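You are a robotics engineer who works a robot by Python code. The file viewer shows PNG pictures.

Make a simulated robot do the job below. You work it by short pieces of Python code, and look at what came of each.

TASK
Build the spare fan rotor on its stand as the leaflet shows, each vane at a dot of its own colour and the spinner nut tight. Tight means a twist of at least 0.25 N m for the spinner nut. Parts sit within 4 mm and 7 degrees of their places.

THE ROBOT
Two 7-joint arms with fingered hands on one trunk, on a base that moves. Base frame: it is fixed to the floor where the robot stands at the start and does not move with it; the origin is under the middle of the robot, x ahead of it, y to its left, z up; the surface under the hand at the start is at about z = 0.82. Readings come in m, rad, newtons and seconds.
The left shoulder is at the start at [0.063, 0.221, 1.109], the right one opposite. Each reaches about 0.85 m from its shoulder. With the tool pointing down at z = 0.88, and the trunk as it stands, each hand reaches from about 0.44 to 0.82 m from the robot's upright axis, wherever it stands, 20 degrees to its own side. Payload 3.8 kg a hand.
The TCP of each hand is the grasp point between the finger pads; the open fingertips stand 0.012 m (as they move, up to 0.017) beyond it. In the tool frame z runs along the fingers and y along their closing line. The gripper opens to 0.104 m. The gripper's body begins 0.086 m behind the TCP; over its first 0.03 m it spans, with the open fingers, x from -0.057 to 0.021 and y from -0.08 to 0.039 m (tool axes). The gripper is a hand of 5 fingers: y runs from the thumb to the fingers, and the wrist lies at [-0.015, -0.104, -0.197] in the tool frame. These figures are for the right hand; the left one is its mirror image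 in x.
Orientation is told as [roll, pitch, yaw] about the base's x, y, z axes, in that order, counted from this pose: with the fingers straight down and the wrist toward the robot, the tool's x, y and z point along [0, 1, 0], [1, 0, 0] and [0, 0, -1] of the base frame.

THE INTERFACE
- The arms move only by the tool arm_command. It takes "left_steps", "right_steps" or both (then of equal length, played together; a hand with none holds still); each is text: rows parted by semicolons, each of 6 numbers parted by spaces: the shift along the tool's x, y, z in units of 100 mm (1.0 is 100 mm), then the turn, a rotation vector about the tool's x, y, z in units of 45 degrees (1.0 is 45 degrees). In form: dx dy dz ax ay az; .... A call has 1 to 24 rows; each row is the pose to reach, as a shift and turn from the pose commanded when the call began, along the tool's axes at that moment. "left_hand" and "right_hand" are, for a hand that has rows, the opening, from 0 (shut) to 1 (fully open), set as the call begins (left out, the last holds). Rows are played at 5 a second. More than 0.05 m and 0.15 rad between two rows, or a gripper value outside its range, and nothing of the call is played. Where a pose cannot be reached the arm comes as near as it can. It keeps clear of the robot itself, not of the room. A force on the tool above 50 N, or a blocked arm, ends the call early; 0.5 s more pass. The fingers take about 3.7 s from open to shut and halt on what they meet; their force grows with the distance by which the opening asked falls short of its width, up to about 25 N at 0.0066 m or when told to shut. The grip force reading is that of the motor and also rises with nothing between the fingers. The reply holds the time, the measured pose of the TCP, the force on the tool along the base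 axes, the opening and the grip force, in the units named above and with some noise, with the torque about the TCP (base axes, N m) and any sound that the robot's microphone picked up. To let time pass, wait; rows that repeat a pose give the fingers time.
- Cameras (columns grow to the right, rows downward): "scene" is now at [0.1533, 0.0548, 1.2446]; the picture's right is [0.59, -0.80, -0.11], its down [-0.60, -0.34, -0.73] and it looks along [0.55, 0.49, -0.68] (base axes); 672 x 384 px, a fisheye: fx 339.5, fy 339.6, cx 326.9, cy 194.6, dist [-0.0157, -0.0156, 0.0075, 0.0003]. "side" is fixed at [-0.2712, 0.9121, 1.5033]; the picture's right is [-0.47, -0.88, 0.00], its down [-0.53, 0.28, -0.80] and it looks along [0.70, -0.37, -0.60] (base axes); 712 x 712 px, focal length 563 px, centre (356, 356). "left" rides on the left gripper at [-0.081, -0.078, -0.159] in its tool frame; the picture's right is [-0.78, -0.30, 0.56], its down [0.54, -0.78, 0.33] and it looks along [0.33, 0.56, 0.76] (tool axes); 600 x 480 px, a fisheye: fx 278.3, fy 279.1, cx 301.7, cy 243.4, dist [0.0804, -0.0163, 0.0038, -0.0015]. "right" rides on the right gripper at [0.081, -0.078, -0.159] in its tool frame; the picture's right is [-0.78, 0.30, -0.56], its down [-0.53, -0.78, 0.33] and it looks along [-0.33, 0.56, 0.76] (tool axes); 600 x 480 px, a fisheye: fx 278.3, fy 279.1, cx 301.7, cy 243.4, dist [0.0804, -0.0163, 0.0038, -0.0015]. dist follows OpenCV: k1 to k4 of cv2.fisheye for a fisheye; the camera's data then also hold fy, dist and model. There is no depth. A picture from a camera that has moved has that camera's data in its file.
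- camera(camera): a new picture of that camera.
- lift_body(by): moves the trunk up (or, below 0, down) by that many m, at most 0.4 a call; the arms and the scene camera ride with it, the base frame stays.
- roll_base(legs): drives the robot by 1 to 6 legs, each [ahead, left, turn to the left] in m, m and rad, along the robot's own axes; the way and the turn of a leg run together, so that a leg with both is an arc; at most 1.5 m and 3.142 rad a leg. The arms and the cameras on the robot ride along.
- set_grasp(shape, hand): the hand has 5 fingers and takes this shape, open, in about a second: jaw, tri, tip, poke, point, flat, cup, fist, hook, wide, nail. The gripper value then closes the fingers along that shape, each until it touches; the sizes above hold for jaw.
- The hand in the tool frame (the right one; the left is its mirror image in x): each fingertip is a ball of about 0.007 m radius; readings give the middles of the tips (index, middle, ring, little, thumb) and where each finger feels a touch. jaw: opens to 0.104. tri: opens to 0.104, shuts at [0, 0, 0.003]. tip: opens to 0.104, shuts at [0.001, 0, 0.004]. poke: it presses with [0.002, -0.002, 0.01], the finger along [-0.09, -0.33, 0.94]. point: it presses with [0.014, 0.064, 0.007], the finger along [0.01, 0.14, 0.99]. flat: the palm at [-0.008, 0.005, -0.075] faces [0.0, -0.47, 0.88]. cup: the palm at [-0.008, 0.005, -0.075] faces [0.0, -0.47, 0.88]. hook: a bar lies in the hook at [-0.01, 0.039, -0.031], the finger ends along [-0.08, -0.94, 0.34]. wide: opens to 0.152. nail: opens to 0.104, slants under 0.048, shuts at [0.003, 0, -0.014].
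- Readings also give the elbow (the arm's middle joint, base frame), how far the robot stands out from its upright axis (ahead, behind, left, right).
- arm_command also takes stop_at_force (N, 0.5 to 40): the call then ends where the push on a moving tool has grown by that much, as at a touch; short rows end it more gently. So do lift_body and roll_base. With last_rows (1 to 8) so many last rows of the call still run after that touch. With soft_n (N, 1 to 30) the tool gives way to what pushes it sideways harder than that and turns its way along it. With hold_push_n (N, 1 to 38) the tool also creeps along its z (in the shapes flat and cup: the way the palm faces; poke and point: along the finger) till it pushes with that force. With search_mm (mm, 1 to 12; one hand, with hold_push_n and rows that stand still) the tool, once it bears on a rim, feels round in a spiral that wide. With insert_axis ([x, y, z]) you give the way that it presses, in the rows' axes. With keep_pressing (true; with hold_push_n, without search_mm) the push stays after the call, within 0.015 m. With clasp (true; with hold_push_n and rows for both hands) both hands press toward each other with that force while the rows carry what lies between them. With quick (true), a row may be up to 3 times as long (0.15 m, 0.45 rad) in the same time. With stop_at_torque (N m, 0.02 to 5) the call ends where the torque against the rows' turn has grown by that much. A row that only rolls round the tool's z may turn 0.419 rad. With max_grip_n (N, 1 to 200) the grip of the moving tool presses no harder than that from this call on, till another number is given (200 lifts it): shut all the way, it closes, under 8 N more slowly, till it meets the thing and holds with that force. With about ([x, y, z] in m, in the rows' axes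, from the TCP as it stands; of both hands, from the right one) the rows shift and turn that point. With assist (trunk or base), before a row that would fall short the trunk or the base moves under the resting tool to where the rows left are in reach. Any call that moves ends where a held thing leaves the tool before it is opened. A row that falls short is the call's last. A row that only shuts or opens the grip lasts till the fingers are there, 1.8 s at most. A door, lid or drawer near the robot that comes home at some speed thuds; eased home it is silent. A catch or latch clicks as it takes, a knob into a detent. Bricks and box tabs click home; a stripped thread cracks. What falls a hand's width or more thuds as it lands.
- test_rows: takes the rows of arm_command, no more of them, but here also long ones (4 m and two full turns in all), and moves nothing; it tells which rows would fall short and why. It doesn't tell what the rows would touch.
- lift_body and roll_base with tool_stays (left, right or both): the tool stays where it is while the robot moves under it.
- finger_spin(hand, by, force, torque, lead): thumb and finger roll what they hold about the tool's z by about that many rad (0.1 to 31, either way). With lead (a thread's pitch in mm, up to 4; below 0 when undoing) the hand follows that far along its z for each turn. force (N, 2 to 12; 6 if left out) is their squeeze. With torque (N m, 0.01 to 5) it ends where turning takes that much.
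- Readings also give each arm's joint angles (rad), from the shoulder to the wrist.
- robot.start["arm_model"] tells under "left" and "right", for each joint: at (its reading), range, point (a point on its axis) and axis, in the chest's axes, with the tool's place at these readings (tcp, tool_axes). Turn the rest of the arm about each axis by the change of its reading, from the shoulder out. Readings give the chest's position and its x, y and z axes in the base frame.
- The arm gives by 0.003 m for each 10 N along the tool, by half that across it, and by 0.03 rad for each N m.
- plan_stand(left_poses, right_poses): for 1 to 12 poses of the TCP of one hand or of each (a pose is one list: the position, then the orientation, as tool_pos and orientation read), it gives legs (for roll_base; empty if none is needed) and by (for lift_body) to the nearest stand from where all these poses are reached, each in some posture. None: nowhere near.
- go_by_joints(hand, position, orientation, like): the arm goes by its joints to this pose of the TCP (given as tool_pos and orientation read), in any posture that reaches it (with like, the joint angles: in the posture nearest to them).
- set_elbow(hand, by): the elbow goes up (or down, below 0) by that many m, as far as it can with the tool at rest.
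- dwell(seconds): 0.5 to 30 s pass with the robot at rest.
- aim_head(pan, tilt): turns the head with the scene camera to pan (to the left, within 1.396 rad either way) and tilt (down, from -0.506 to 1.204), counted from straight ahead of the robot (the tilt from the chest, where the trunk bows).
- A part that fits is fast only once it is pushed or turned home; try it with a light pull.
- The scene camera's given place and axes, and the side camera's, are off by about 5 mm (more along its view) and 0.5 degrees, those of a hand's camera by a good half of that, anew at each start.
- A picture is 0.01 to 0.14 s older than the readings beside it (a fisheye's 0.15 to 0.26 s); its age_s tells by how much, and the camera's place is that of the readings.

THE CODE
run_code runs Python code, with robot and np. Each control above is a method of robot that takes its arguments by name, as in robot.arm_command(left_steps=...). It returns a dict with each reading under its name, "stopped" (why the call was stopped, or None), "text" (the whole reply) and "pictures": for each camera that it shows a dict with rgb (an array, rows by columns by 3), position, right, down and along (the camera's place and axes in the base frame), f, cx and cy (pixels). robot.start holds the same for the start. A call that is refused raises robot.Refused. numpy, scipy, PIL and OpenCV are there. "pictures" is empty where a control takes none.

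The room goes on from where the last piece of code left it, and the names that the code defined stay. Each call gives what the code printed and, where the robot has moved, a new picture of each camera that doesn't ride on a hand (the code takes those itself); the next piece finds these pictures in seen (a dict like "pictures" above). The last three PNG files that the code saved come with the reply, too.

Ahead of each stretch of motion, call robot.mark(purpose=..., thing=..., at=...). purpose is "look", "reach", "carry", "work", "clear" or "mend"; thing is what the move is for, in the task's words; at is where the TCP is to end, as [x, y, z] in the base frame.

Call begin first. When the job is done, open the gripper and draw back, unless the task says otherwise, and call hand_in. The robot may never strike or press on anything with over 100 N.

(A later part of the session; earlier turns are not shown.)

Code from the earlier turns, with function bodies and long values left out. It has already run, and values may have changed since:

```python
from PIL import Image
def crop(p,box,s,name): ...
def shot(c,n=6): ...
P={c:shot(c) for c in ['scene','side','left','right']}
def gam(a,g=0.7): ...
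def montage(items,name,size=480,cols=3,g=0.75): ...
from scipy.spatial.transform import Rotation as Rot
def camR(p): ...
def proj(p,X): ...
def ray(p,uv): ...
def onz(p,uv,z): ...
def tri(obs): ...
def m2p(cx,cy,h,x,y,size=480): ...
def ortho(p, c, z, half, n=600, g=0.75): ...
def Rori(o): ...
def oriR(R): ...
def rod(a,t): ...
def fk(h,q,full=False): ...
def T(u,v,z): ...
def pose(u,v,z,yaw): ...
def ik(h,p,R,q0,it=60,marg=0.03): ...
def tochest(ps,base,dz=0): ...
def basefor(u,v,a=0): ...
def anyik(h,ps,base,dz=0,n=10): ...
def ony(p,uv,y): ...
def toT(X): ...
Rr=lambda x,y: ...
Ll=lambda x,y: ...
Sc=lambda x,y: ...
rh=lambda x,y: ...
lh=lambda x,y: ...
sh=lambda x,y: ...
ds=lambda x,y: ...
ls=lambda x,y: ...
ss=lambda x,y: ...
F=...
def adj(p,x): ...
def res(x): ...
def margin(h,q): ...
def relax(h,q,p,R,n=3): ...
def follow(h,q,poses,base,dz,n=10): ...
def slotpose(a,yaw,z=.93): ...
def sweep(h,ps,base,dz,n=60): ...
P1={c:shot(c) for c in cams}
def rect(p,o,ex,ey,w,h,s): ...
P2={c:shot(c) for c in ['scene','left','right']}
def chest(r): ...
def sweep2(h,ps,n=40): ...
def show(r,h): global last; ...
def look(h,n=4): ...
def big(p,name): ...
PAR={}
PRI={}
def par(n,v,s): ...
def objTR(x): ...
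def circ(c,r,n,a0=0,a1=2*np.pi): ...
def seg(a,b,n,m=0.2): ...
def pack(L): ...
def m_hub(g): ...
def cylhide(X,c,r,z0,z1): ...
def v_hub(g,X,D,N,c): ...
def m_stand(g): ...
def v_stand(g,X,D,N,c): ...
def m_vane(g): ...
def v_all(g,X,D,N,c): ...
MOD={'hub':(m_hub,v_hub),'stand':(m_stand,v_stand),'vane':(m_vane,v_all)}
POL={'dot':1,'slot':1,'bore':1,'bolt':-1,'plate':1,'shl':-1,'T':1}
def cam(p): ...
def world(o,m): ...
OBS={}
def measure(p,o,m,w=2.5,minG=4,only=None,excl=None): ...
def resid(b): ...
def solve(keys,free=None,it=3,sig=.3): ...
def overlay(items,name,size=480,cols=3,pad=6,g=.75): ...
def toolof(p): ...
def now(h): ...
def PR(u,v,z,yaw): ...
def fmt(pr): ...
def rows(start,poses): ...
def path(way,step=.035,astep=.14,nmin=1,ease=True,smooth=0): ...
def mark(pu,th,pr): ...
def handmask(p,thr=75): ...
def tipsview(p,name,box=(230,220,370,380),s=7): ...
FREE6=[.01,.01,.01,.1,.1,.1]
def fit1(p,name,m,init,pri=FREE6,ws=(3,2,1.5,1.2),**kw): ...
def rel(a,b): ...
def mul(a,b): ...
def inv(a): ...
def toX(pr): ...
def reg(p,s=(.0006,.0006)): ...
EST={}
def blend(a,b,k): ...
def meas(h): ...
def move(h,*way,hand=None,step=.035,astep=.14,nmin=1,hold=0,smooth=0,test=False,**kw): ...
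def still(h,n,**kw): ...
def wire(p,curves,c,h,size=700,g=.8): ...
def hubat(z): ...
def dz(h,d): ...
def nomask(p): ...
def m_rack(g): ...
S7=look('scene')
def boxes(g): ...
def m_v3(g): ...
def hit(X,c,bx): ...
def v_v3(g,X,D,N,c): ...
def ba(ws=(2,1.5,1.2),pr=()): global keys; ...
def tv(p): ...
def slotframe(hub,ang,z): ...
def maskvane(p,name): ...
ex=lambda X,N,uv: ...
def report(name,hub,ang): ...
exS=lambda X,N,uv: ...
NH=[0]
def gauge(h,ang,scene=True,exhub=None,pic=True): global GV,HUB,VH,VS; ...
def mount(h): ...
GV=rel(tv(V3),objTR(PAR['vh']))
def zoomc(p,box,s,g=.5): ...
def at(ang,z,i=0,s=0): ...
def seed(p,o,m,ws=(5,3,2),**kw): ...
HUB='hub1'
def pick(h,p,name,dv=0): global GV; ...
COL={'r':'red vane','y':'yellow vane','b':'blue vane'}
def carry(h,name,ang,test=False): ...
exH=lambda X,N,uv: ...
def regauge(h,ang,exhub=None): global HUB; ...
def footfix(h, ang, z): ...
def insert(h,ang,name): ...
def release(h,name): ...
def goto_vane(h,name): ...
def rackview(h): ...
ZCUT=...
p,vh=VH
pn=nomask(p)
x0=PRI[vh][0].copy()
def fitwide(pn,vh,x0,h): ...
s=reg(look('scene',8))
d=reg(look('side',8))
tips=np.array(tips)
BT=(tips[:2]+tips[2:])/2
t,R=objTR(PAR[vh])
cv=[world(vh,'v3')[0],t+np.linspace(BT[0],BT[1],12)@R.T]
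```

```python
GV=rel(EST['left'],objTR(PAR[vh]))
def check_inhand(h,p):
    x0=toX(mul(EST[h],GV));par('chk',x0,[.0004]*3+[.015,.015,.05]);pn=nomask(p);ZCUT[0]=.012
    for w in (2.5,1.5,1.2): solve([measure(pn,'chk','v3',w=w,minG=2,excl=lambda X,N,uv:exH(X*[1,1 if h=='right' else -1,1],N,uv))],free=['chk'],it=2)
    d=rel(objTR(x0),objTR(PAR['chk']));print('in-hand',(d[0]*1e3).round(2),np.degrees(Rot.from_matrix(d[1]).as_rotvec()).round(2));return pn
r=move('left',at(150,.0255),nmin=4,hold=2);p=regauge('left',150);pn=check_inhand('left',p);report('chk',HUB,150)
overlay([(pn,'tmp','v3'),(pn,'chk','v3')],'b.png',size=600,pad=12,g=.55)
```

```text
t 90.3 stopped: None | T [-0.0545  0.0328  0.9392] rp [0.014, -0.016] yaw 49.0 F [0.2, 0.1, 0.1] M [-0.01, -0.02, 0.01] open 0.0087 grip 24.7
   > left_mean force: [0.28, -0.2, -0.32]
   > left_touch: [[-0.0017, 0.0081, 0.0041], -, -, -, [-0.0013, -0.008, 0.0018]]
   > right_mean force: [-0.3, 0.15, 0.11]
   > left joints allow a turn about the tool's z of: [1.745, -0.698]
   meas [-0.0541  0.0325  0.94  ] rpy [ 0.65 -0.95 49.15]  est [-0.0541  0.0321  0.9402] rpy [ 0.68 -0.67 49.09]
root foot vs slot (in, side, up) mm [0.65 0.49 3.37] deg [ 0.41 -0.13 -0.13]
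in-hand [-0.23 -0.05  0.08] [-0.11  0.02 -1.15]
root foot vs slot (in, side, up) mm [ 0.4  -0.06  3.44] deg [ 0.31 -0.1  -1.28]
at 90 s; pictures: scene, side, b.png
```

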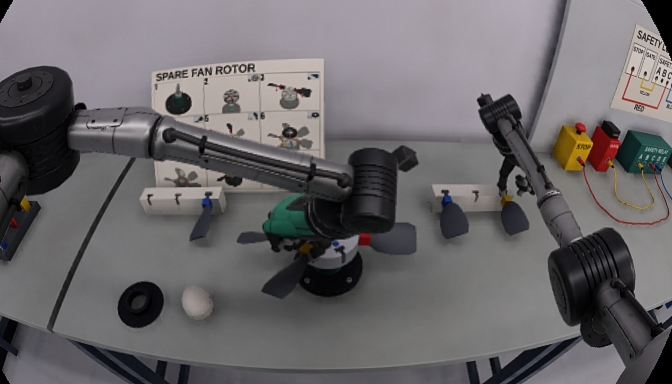

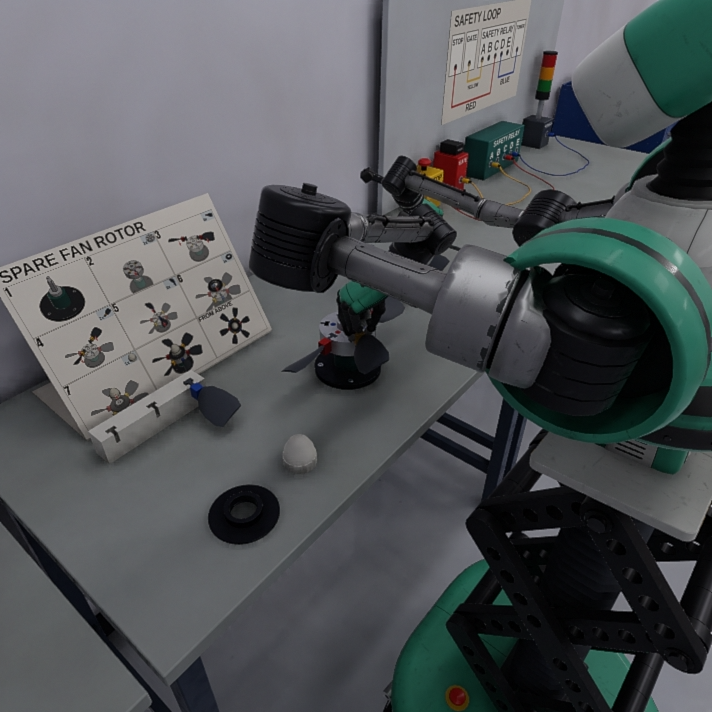

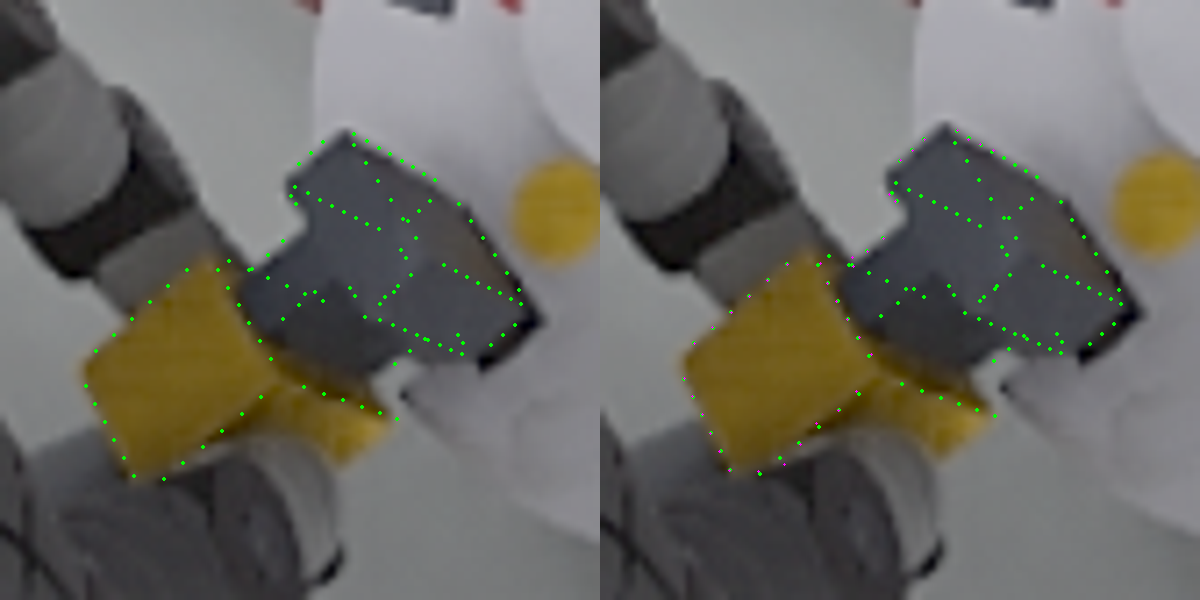

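```python
def down(h,ang,name,zs=(.025,.024,.023,.022,.021,.020,.0185,.017,.015,.012,.009,.006,.004,.002,.001,0,-.001,-.002,-.003,-.004),f=3.5):
    mark('work',COL[name[1]],at(ang,0))
    r=robot.arm_command(**{h+'_steps':rows(EST[h],[footfix(h,ang,z) for z in zs])},stop_at_force=f);show(r,h);EST[h]=meas(h);p=regauge(h,ang)
    overlay([(p,'tmp','v3')],'b.png',size=600,pad=12,g=.55);return p
GV=blend(GV,rel(EST['left'],objTR(PAR['chk'])),.5)
p=down('left',150,'Ly')
```

```text
t 95.1 stopped: stopped in row 20 (left hand): the force on the tool changed by as much as was asked; the commanded pose now lies on the row's line, as far along as the tool got | T [-0.0542  0.0329  0.9126] rp [0.013, -0.018] yaw 49.17 F [-0.1, 0.6, 1.7] M [0.0, -0.03, 0.0] open 0.0087 grip 25.0
   > left_touch: [[-0.0017, 0.0094, 0.0038], -, -, -, [0.0006, -0.0075, 0.0019]]
   > left joints allow a turn about the tool's z of: [1.745, -0.698]
   > stopped in row 20 (left hand): the force on the tool changed by as much as was asked; the commanded pose now lies on the row's line, as far along as the tool got
root foot vs slot (in, side, up) mm [  0.55   0.53 -23.96] deg [ 0.31 -0.17 -0.64]
at 95 s; pictures: scene, side, b.png
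```

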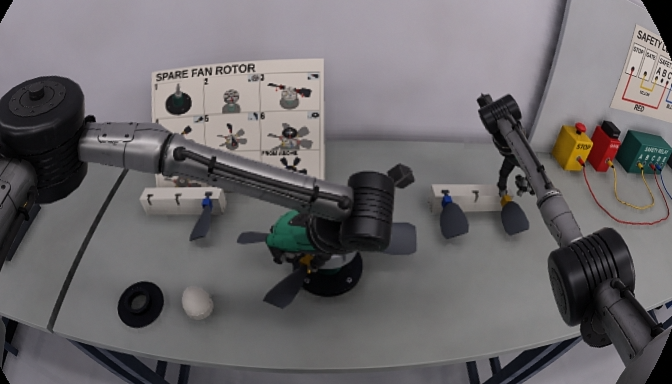

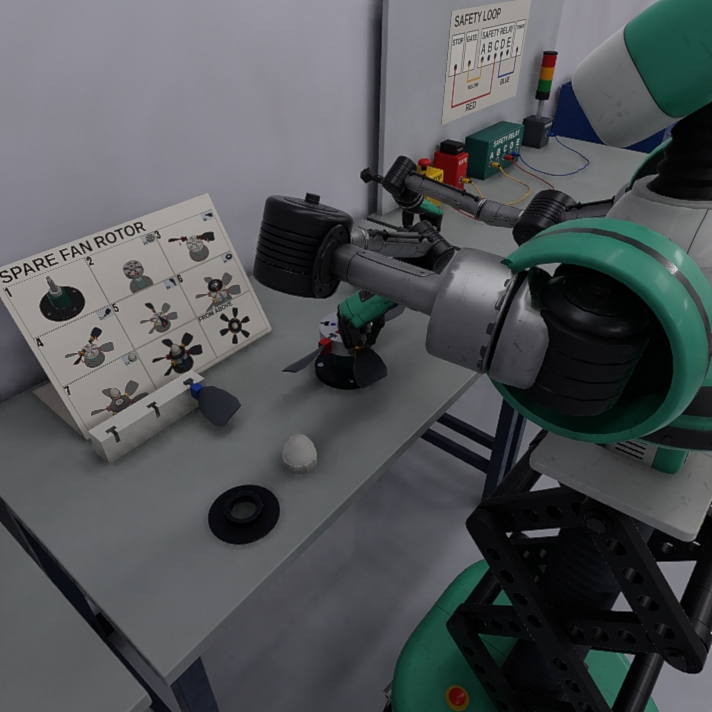

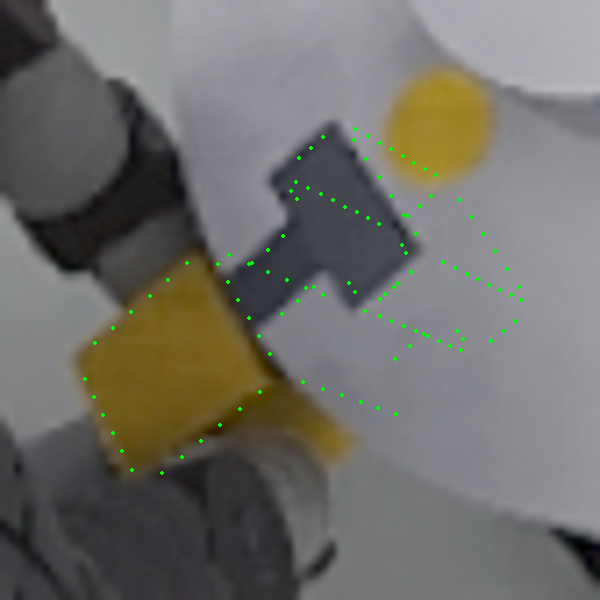

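```python
release('left','Ly');goto_vane('left','Lb3')
EST['right']=blend(EST['right'],meas('right'),.3);p=rackview('right')
pick('right',p,'Ry3')
def gaugewide(h,ang):
    global GV
    ZCUT[0]=.016;gauge(h,ang,scene=False,pic=False)
    p,vh=VH;pn=nomask(p);x0=PRI[vh][0].copy();xa=PAR[vh].copy();fitwide(pn,vh,x0,h);report(vh,HUB,ang)
    s=reg(look('scene',6));d=reg(look('side',6))
    t,R=objTR(PAR[vh]);cv=[world(vh,'v3')[0],t+np.linspace(BT[0],BT[1],12)@R.T]
    Image.fromarray(np.hstack([wire(pn,cv[:1]+[world(HUB,'hub')[0]],t+R@[.015,0,-.01],42,520,.6),wire(s,cv,t+R@[-.04,0,-.01],45,520,.6),wire(d,cv,t+R@[-.04,0,-.01],40,520,.6)])).save('a.png')
    return rel(EST[h],objTR(PAR[vh]))
if carry('right','Ry3',330): GW=gaugewide('right',330)
```

```text
t 96.8 stopped: None | T [-0.0551  0.0313  0.9117] rp [0.015, -0.016] yaw 49.17 F [0.3, 0.2, -0.2] M [-0.02, 0.02, -0.05] open 0.0315 grip 0.0
   > left_mean force: [0.02, 0.27, 0.65]
   > right_mean force: [-0.16, -0.04, 0.07]
   > left joints allow a turn about the tool's z of: [1.745, -0.698]
   meas [-0.0548  0.0314  0.9122] rpy [ 0.75 -0.91 49.14]  est [-0.0538  0.0318  0.9125] rpy [ 0.64 -0.91 49.19]
t 99.8 stopped: None | T [0.1205 0.256  0.8918] rp [-0.001, 0.004] yaw 90.83 F [-0.9, 0.4, 0.4] M [0.0, 0.02, -0.01] open 0.0317 grip 0.1
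   > left_mean force: [0.36, 0.29, -0.18]
   > right_mean force: [-0.14, 0.13, 0.36]
   > left joints allow a turn about the tool's z of: [1.92, -0.349]
   meas [0.1205 0.2562 0.8929] rpy [ 0.    0.25 90.9 ]  est [0.1206 0.2566 0.893 ] rpy [ 0.    0.09 91.06]
[1.6, 0.335, -1.962, 0.916, 1.264, -1.604, 2.222]
[ 0.1332 -0.4054  0.8943] rpy [ -0.26  -0.14 -89.2 ] [-0.0004  0.0004 -0.0006 -0.0001 -0.0001 -0.0001]
t 101.5 stopped: None | T [ 0.133 -0.403  0.868] rp [-0.004, -0.004] yaw -89.08 F [0.9, -0.2, -0.3] M [-0.02, 0.0, -0.02] open 0.0317 grip 0.1
   > right joints allow a turn about the tool's z of: [0.175, -2.443]
   meas [ 0.1332 -0.4042  0.8682] rpy [ -0.29  -0.2  -89.04]  est [ 0.1337 -0.4039  0.8685] rpy [ -0.1   -0.07 -88.92]
t 103.2 stopped: None | T [ 0.1327 -0.4035  0.8678] rp [-0.004, -0.005] yaw -89.19 F [-0.2, -1.7, 0.4] M [-0.02, -0.02, -0.01] open 0.0083 grip 24.5
   > left_mean force: [-0.05, -0.07, 0.28]
   > right_mean force: [-0.04, -0.54, 0.09]
   > right_touch: [[0.0013, 0.0081, 0.0045], -, -, -, [0.0002, -0.0082, 0.0031]]
   > right joints allow a turn about the tool's z of: [0.175, -2.443]
   meas [ 0.1329 -0.4046  0.868 ] rpy [ -0.31  -0.24 -89.12]  est [ 0.1334 -0.4042  0.8683] rpy [ -0.17  -0.13 -88.99]
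[ 0.001  -0.0003 -0.0059]
t 104.8 stopped: None | T [ 0.1329 -0.4009  0.8968] rp [-0.004, -0.004] yaw -89.19 F [0.5, -0.4, 0.5] M [0.03, -0.03, 0.0] open 0.0077 grip 25.2
   > right_touch: [[0.0004, 0.0056, 0.0045], -, -, -, [-0.0005, -0.0106, 0.0029]]
   > right joints allow a turn about the tool's z of: [0.175, -2.443]
   meas [ 0.1332 -0.4021  0.8965] rpy [ -0.19  -0.2  -89.27]  est [ 0.1333 -0.4034  0.8964] rpy [ -0.18  -0.16 -89.09]
t 109.6 stopped: None | T [ 0.0521 -0.0311  0.9486] rp [-0.043, -0.006] yaw 60.0 F [0.4, 0.2, -0.6] M [-0.01, 0.0, -0.04] open 0.0077 grip 25.4
   > left_mean force: [0.03, -0.1, 0.14]
   > right_mean force: [0.31, 0.34, -0.4]
   > right_touch: [[0.0012, 0.0058, 0.0036], -, -, -, [-0.0004, -0.0091, 0.0031]]
   > right joints allow a turn about the tool's z of: [1.92, -1.571]
   meas [ 0.0522 -0.0316  0.9491] rpy [-2.35 -0.32 60.01]  est [ 0.0522 -0.0316  0.9491] rpy [-2.35 -0.32 60.01]
[0.848, 0.363, -0.668, 1.587, 0.948, -1.358, -0.351]
hub [ 0.     -0.0009  0.921 ] 89.59 view [-0.     -0.0002  0.0005]
root foot vs slot (in, side, up) mm [ 2.36  1.65 11.79] deg [ 0.25 -0.04  0.6 ]
in-hand change [ 0.04  0.76 -0.43] [ 0.43 -0.22  0.06]
36.9 [ 0.1   0.85 -0.32] [ 0.75 -0.31 -0.04]
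36.8 [ 0.1   0.84 -0.32] [ 0.7  -0.29 -0.02]
36.8 [ 0.1   0.84 -0.32] [ 0.68 -0.32  0.  ]
36.8 [ 0.06  0.83 -0.34] [ 0.61 -0.29  0.02]
root foot vs slot (in, side, up) mm [ 2.46  1.82 11.94] deg [ 0.56 -0.13  0.5 ]
at 110 s; pictures: scene, side, a.png
```

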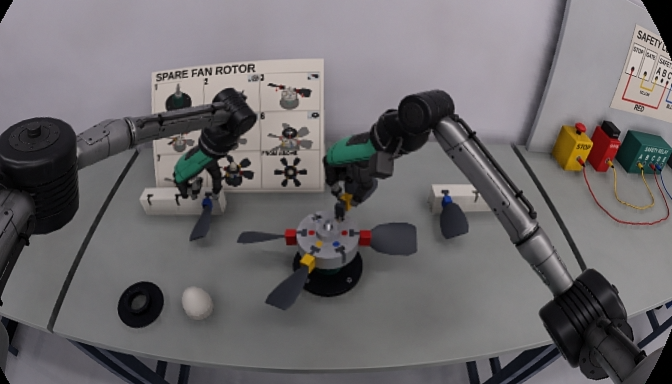

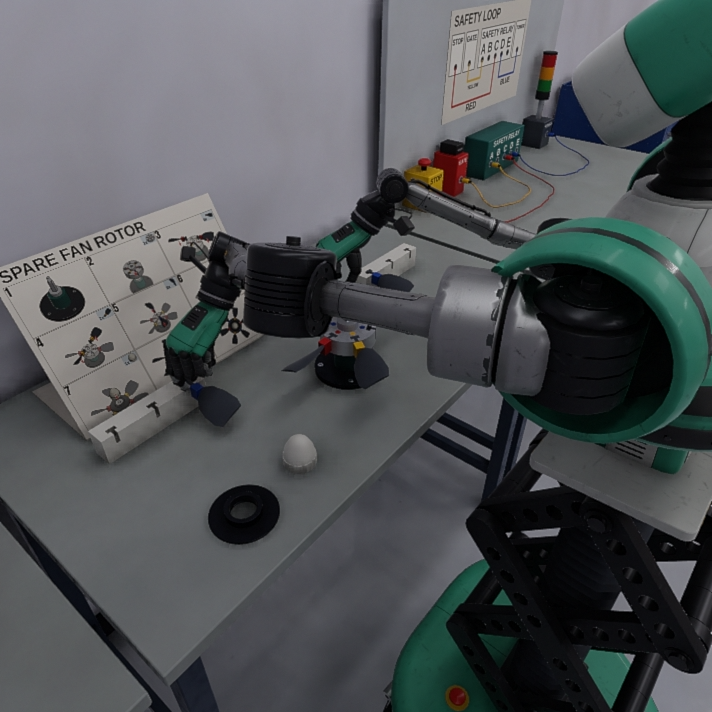

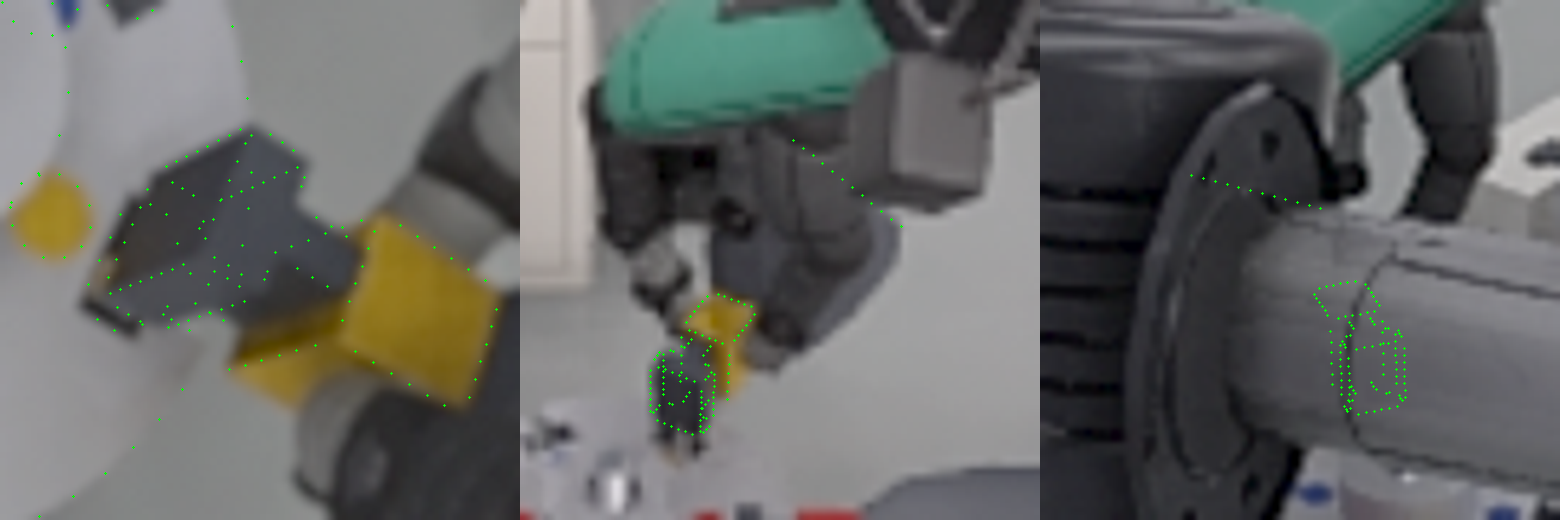

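```python
GV=blend(GV,GW,.5)
r=move('right',at(330,.0255),nmin=3,hold=2);p=regauge('right',330)
p=down('right',330,'Ry')
```

```text
t 110.7 stopped: None | T [ 0.055  -0.0314  0.9402] rp [-0.037, -0.011] yaw 59.43 F [0.3, -0.8, -1.0] M [-0.01, 0.0, 0.0] open 0.0077 grip 24.7
   > left_mean force: [0.0, -0.24, 0.33]
   > right_mean force: [0.12, 0.16, -0.17]
   > right_touch: [[0.0006, 0.0071, 0.0039], -, -, -, [0.001, -0.008, 0.0029]]
   > right joints allow a turn about the tool's z of: [2.094, -1.396]
   meas [ 0.0551 -0.0316  0.941 ] rpy [-2.15 -0.76 59.4 ]  est [ 0.0552 -0.0318  0.941 ] rpy [-2.34 -0.74 59.44]
root foot vs slot (in, side, up) mm [0.08 0.14 2.97] deg [-0.03 -0.29 -0.05]
t 114.9 stopped: None | T [ 0.0577 -0.0317  0.9142] rp [-0.036, -0.015] yaw 59.55 F [0.7, 0.1, 2.0] M [0.0, -0.01, 0.01] open 0.0077 grip 25.0
   > right_touch: [[0.0009, 0.0074, 0.0039], -, -, -, [0.0002, -0.0089, 0.0022]]
   > right joints allow a turn about the tool's z of: [2.269, -1.396]
root foot vs slot (in, side, up) mm [ -0.57  -0.07 -23.59] deg [-0.06 -0.22  0.08]
at 115 s; pictures: scene, side, b.png
```

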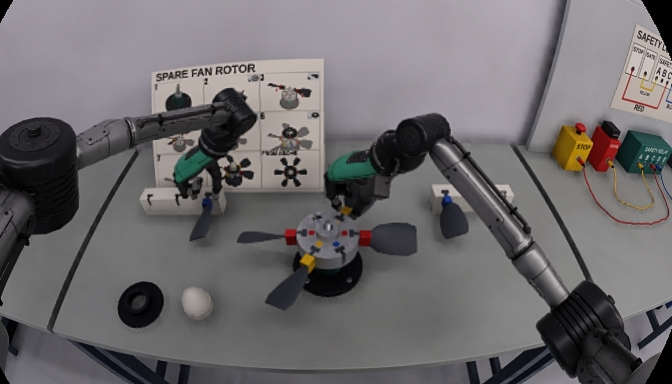

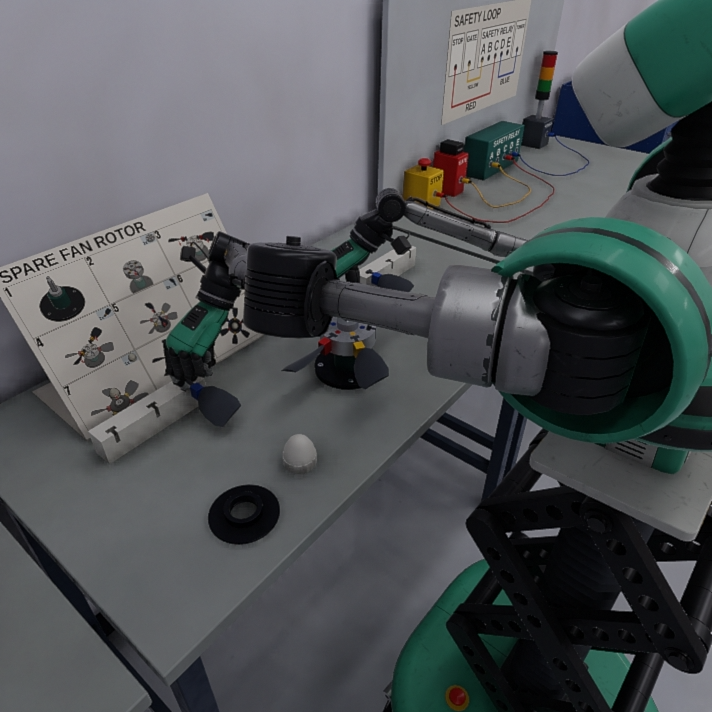

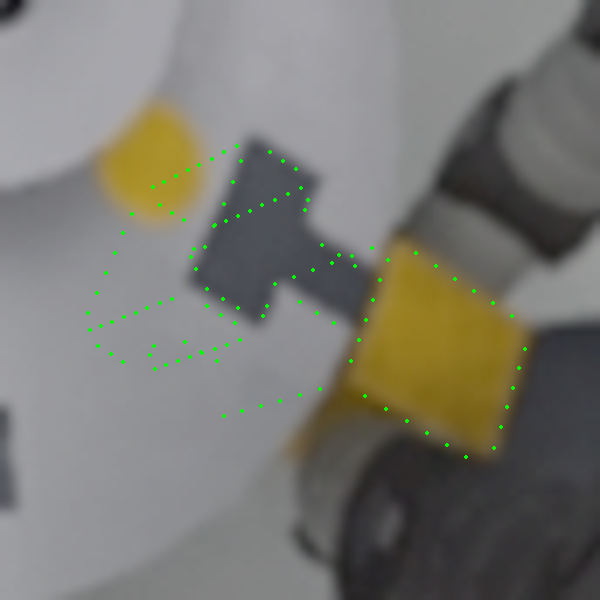

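```python
release('right','Ry');goto_vane('right','Rb3')
EST['left']=blend(EST['left'],meas('left'),.3);p=rackview('left')
pick('left',p,'Lb3')
if carry('left','Lb3',30): GW=gaugewide('left',30)
```

```text
t 116.6 stopped: None | T [ 0.057  -0.0316  0.9126] rp [-0.035, -0.01] yaw 59.49 F [0.0, -0.1, 0.7] M [0.03, 0.02, 0.0] open 0.0343 grip 0.0
   > left_mean force: [-0.02, -0.05, 0.12]
   > right_mean force: [0.07, 0.1, 0.91]
   > right joints allow a turn about the tool's z of: [2.269, -1.396]
   meas [ 0.0566 -0.0323  0.912 ] rpy [-2.21 -0.76 59.56]  est [ 0.0561 -0.0322  0.9132] rpy [-2.22 -0.77 59.53]
t 121.4 stopped: None | T [ 0.1309 -0.252   0.8931] rp [0.0, -0.004] yaw -89.08 F [-0.1, -0.1, -0.8] M [0.02, 0.03, 0.01] open 0.0342 grip 0.1
   > left_mean force: [0.18, 0.26, 0.34]
   > right_mean force: [-0.03, -0.18, 0.01]
   > right joints allow a turn about the tool's z of: [0.175, -2.967]
   meas [ 0.131  -0.2528  0.8929] rpy [ -0.05  -0.22 -89.04]  est [ 0.1309 -0.2533  0.893 ] rpy [ -0.02  -0.08 -88.92]
[1.023, 0.073, -0.463, 0.845, -0.234, -1.852, 1.7]
[0.1211 0.2559 0.8929] rpy [-0.07  0.25 90.9 ] [ 0.0009  0.0002  0.     -0.0002  0.0002 -0.    ]
t 122.9 stopped: None | T [0.1195 0.2561 0.8669] rp [0.003, -0.005] yaw 91.29 F [0.2, 0.7, 0.2] M [0.0, 0.04, 0.0] open 0.0317 grip 0.0
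   > left joints allow a turn about the tool's z of: [1.745, -0.175]
   meas [0.1196 0.2567 0.8665] rpy [ 0.12 -0.11 91.43]  est [0.1203 0.2568 0.8674] rpy [ 0.04 -0.04 91.25]
t 124.6 stopped: None | T [0.1192 0.2565 0.8668] rp [0.003, -0.005] yaw 91.29 F [-1.2, -0.5, 0.5] M [0.02, -0.01, 0.03] open 0.0105 grip 25.2
   > left_mean force: [-0.34, 0.08, 0.13]
   > left_touch: [[-0.0014, 0.008, 0.0046], -, -, -, [0.0004, -0.0073, 0.0015]]
   > right_mean force: [-0.32, 0.06, -0.08]
   > left joints allow a turn about the tool's z of: [1.745, -0.175]
   meas [0.1194 0.257  0.8664] rpy [ 0.1  -0.13 91.44]  est [0.12   0.2569 0.8671] rpy [ 0.06 -0.07 91.32]
[-0.0012 -0.0001 -0.0064]
t 126.2 stopped: None | T [0.1204 0.2576 0.8952] rp [0.001, -0.005] yaw 91.29 F [0.6, -0.1, -0.6] M [0.01, 0.0, 0.0] open 0.0106 grip 25.1
   > left_touch: [[-0.0006, 0.0078, 0.0038], -, -, -, [-0.0002, -0.0078, 0.0031]]
   > left joints allow a turn about the tool's z of: [1.92, -0.349]
   meas [0.1208 0.2578 0.8949] rpy [-0.05 -0.17 91.39]  est [0.1203 0.2572 0.895 ] rpy [ 0.02 -0.1  91.34]
t 130.7 stopped: None | T [0.0551 0.0304 0.9489] rp [0.032, 0.0] yaw -60.49 F [0.3, 0.7, -0.7] M [0.01, 0.03, -0.01] open 0.0106 grip 25.2
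   > left_mean force: [-0.06, -0.25, -0.59]
   > left_touch: [[-0.0007, 0.0079, 0.0041], -, -, -, [-0.0001, -0.008, 0.0024]]
   > right_mean force: [0.1, 0.65, -0.22]
   > left joints allow a turn about the tool's z of: [1.396, -3.142]
   meas [0.0549 0.0303 0.9481] rpy [  1.77   0.12 -60.46]  est [0.0551 0.0303 0.9478] rpy [  1.96  -0.01 -60.33]
[1.733, 0.604, -1.894, 1.564, 1.728, -0.656, -0.176]
hub [ 0.     -0.0008  0.921 ] 89.23 view [-0.0009 -0.002  -0.0002]
root foot vs slot (in, side, up) mm [ 1.44 -0.29 12.18] deg [-1.21 -1.28 -0.48]
in-hand change [-0.11 -0.97 -0.58] [-1.03 -0.97 -0.63]
38.1 [-0.14 -0.97 -0.63] [-1.73 -1.48 -0.62]
38.0 [-0.16 -0.96 -0.65] [-1.71 -1.55 -0.67]
37.1 [-0.16 -0.96 -0.65] [-1.74 -1.51 -0.59]
36.9 [-0.16 -0.95 -0.65] [-1.77 -1.54 -0.63]
root foot vs slot (in, side, up) mm [ 1.6  -0.56 12.34] deg [-1.91 -1.79 -0.47]
at 131 s; pictures: scene, side, a.png
```

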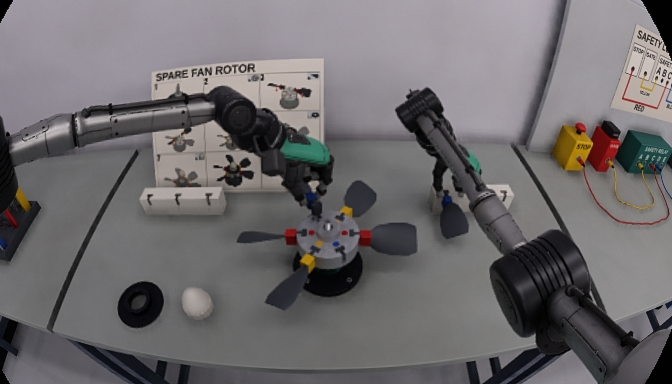

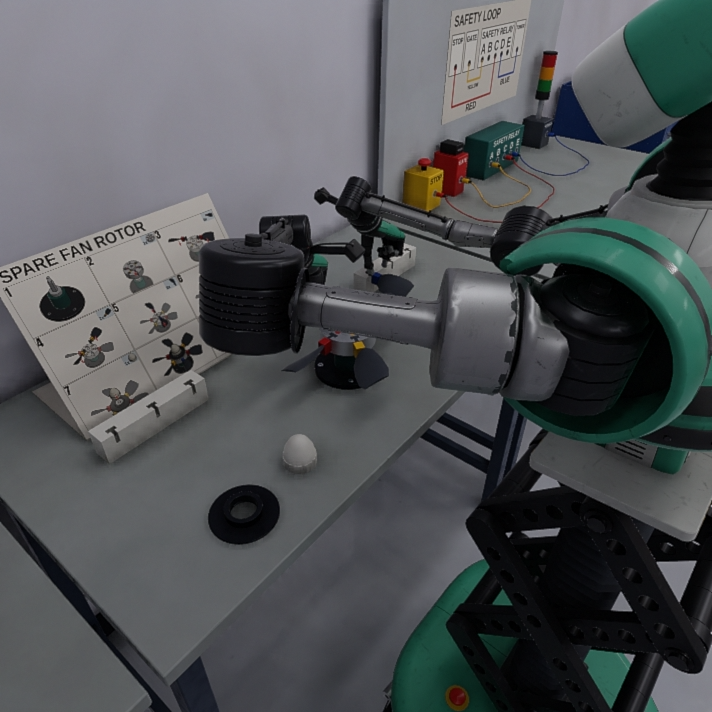

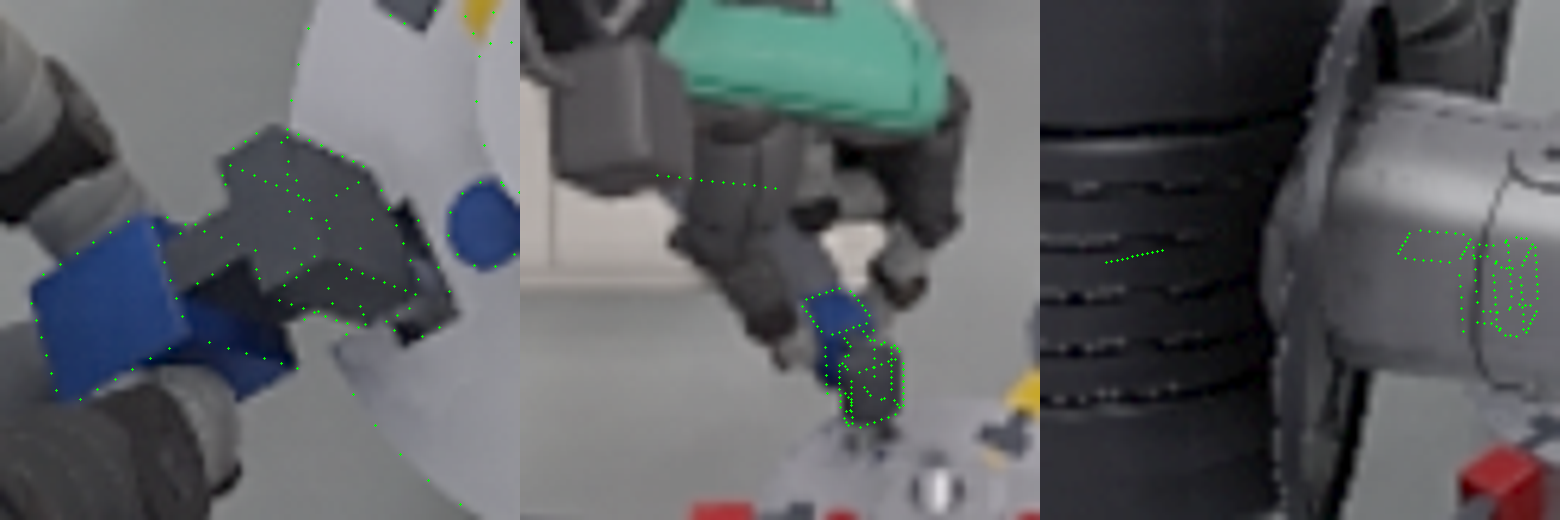

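```python
r=move('left',at(30,.0255),nmin=3,hold=2);p=regauge('left',30)
p=down('left',30,'Lb')
```

```text
t 131.8 stopped: None | T [0.0549 0.0311 0.939 ] rp [0.054, -0.016] yaw -60.03 F [0.5, -0.3, 0.6] M [-0.01, -0.04, -0.02] open 0.0106 grip 24.7
   > left_mean force: [0.11, -0.01, -0.66]
   > left_touch: [[-0.0019, 0.0083, 0.004], -, -, -, [0.0004, -0.0087, 0.0027]]
   > right_mean force: [-0.16, 0.22, 0.12]
   > left joints allow a turn about the tool's z of: [1.571, 0.0]
   meas [0.0549 0.0311 0.939 ] rpy [  3.03  -0.74 -59.87]  est [0.0556 0.0299 0.9401] rpy [  3.03  -0.98 -59.95]
root foot vs slot (in, side, up) mm [-0.34  0.15  3.11] deg [-0.36 -0.   -0.12]
t 136.0 stopped: None | T [0.0556 0.0318 0.9135] rp [0.054, -0.016] yaw -60.03 F [1.2, 1.3, 2.9] M [-0.01, 0.01, -0.01] open 0.0106 grip 24.6
   > left_touch: [[-0.0007, 0.0076, 0.0041], -, -, -, [-0.0004, -0.0082, 0.0017]]
   > left joints allow a turn about the tool's z of: [1.396, 0.0]
root foot vs slot (in, side, up) mm [ -0.3   -0.18 -23.84] deg [-0.24 -0.03 -0.25]
at 136 s; pictures: scene, side, b.png
```

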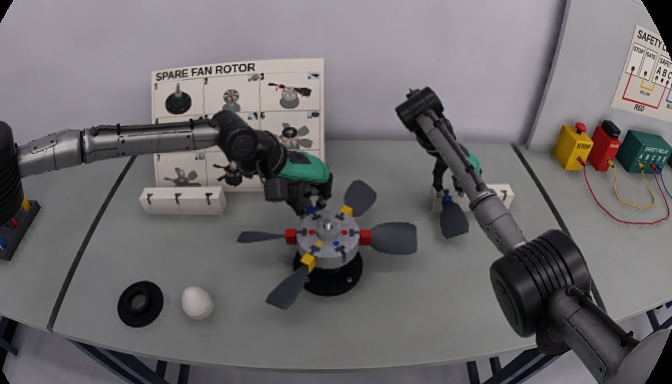

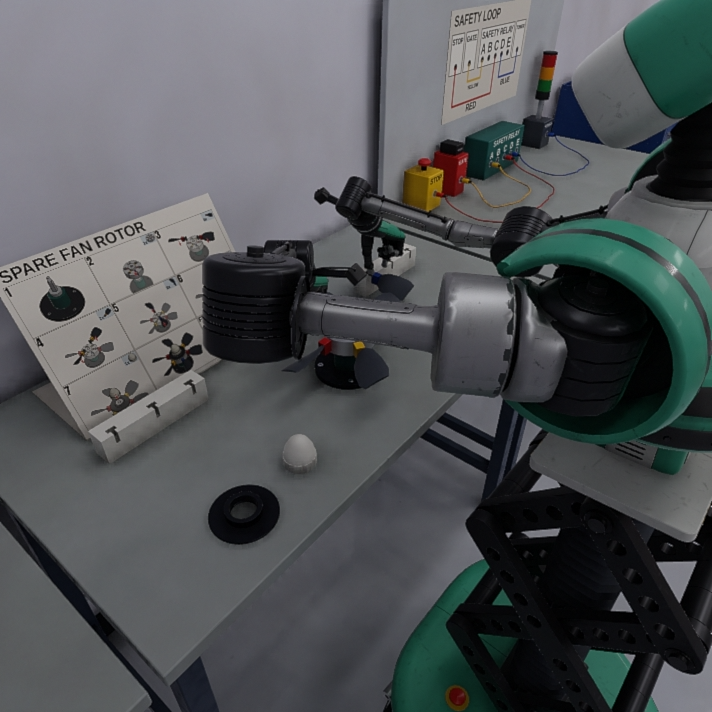

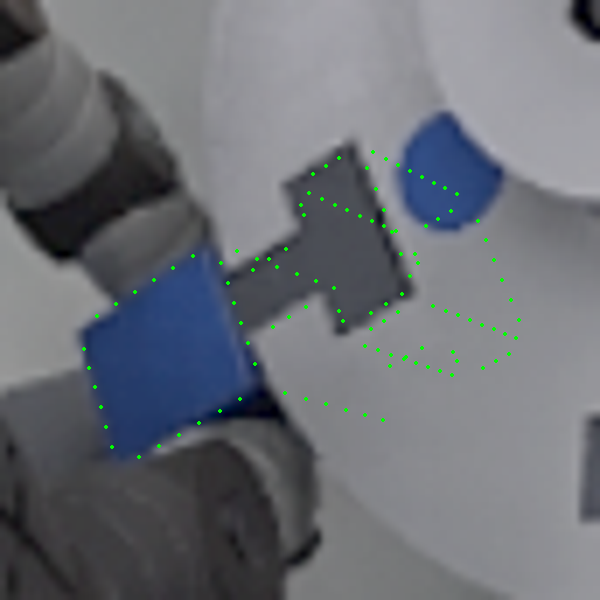

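```python
def m_disc(g):
    Ro,tp,Ri,hc,Rc=g
    return pack([('dot_',circ([0,0,tp],Ro,48)),('dob',circ([0,0,0],Ro,48)),('dit',circ([0,0,hc],Ri,32)),('dib',circ([0,0,0],Ri,32)),('dct',circ([0,0,hc],Rc,32))])
def v_disc(g,X,D,N,c):
    Ro,tp,Ri,hc,Rc=g;d=c-X;rad=lambda z:np.linalg.norm((X+d*((z-X[:,2])/d[:,2])[:,None])[:,:2],axis=1)
    return ((N=='dot_')&(rad(0)>Ro))|((N=='dob')&(rad(tp)>Ro))|((N=='dit')&(rad(0)<Ri-.001))|((N=='dib')&(rad(hc)<Ri-.001))|((N=='dct')&(rad(tp)<Rc-.001))
MOD['disc']=(m_disc,v_disc);POL.update(dot_=1,dob=1,dit=-1,dib=-1,dct=-1)
par('g_disc',[.05,.003,.0205,.014,.027],.002);par('disc0',[-.108,.355,.821,0,0,0],[.02,.02,.003,1e-4,1e-4,1e-4])
def m_nut(g):
    R,hb=g;return pack([('nb',circ([0,0,0],R,40)),('nt',circ([0,0,hb],R,40))])
MOD['nut']=(m_nut,v_all);par('g_nut',[.024,.014],.002);par('nut0',[-.10,.245,.821,0,0,0],[.02,.02,.003,1e-4,1e-4,1e-4])
DV=[P['side'],P1['left'],P2['left'],P['left'],P1['scene'],S7]
for w in (5,3,2,1.2): sd=solve([measure(p,'disc0','disc',w=w,minG=3) for p in DV],free=['disc0','g_disc'])
print(PAR['disc0'],PAR['g_disc'])
overlay([(p,'disc0','disc') for p in DV],'a.png',size=400,g=.5);overlay([(p,'nut0','nut') for p in [P['side'],P1['left'],P2['left'],P['scene'],P1['scene'],S7]],'b.png',size=450,pad=16,g=1)
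x=PAR['disc0']
for yw in (-40,-20,0,30):
    print(yw);move('left',dz('left',.045),PR(x[0],x[1],.95,yw),PR(x[0],x[1],.837,yw),test=True,step=.06,astep=.3)
```

```text
[-0.1094  0.3557  0.8218  0.     -0.     -0.    ] [0.052  0.0016 0.0202 0.0143 0.0274]
-40
10 ['every row is in reach']
-20
10 ['every row is in reach']
0
10 ['every row is in reach']
30
10 ['every row is in reach']
at 136 s; pictures: scene, side, a.png, b.png
```

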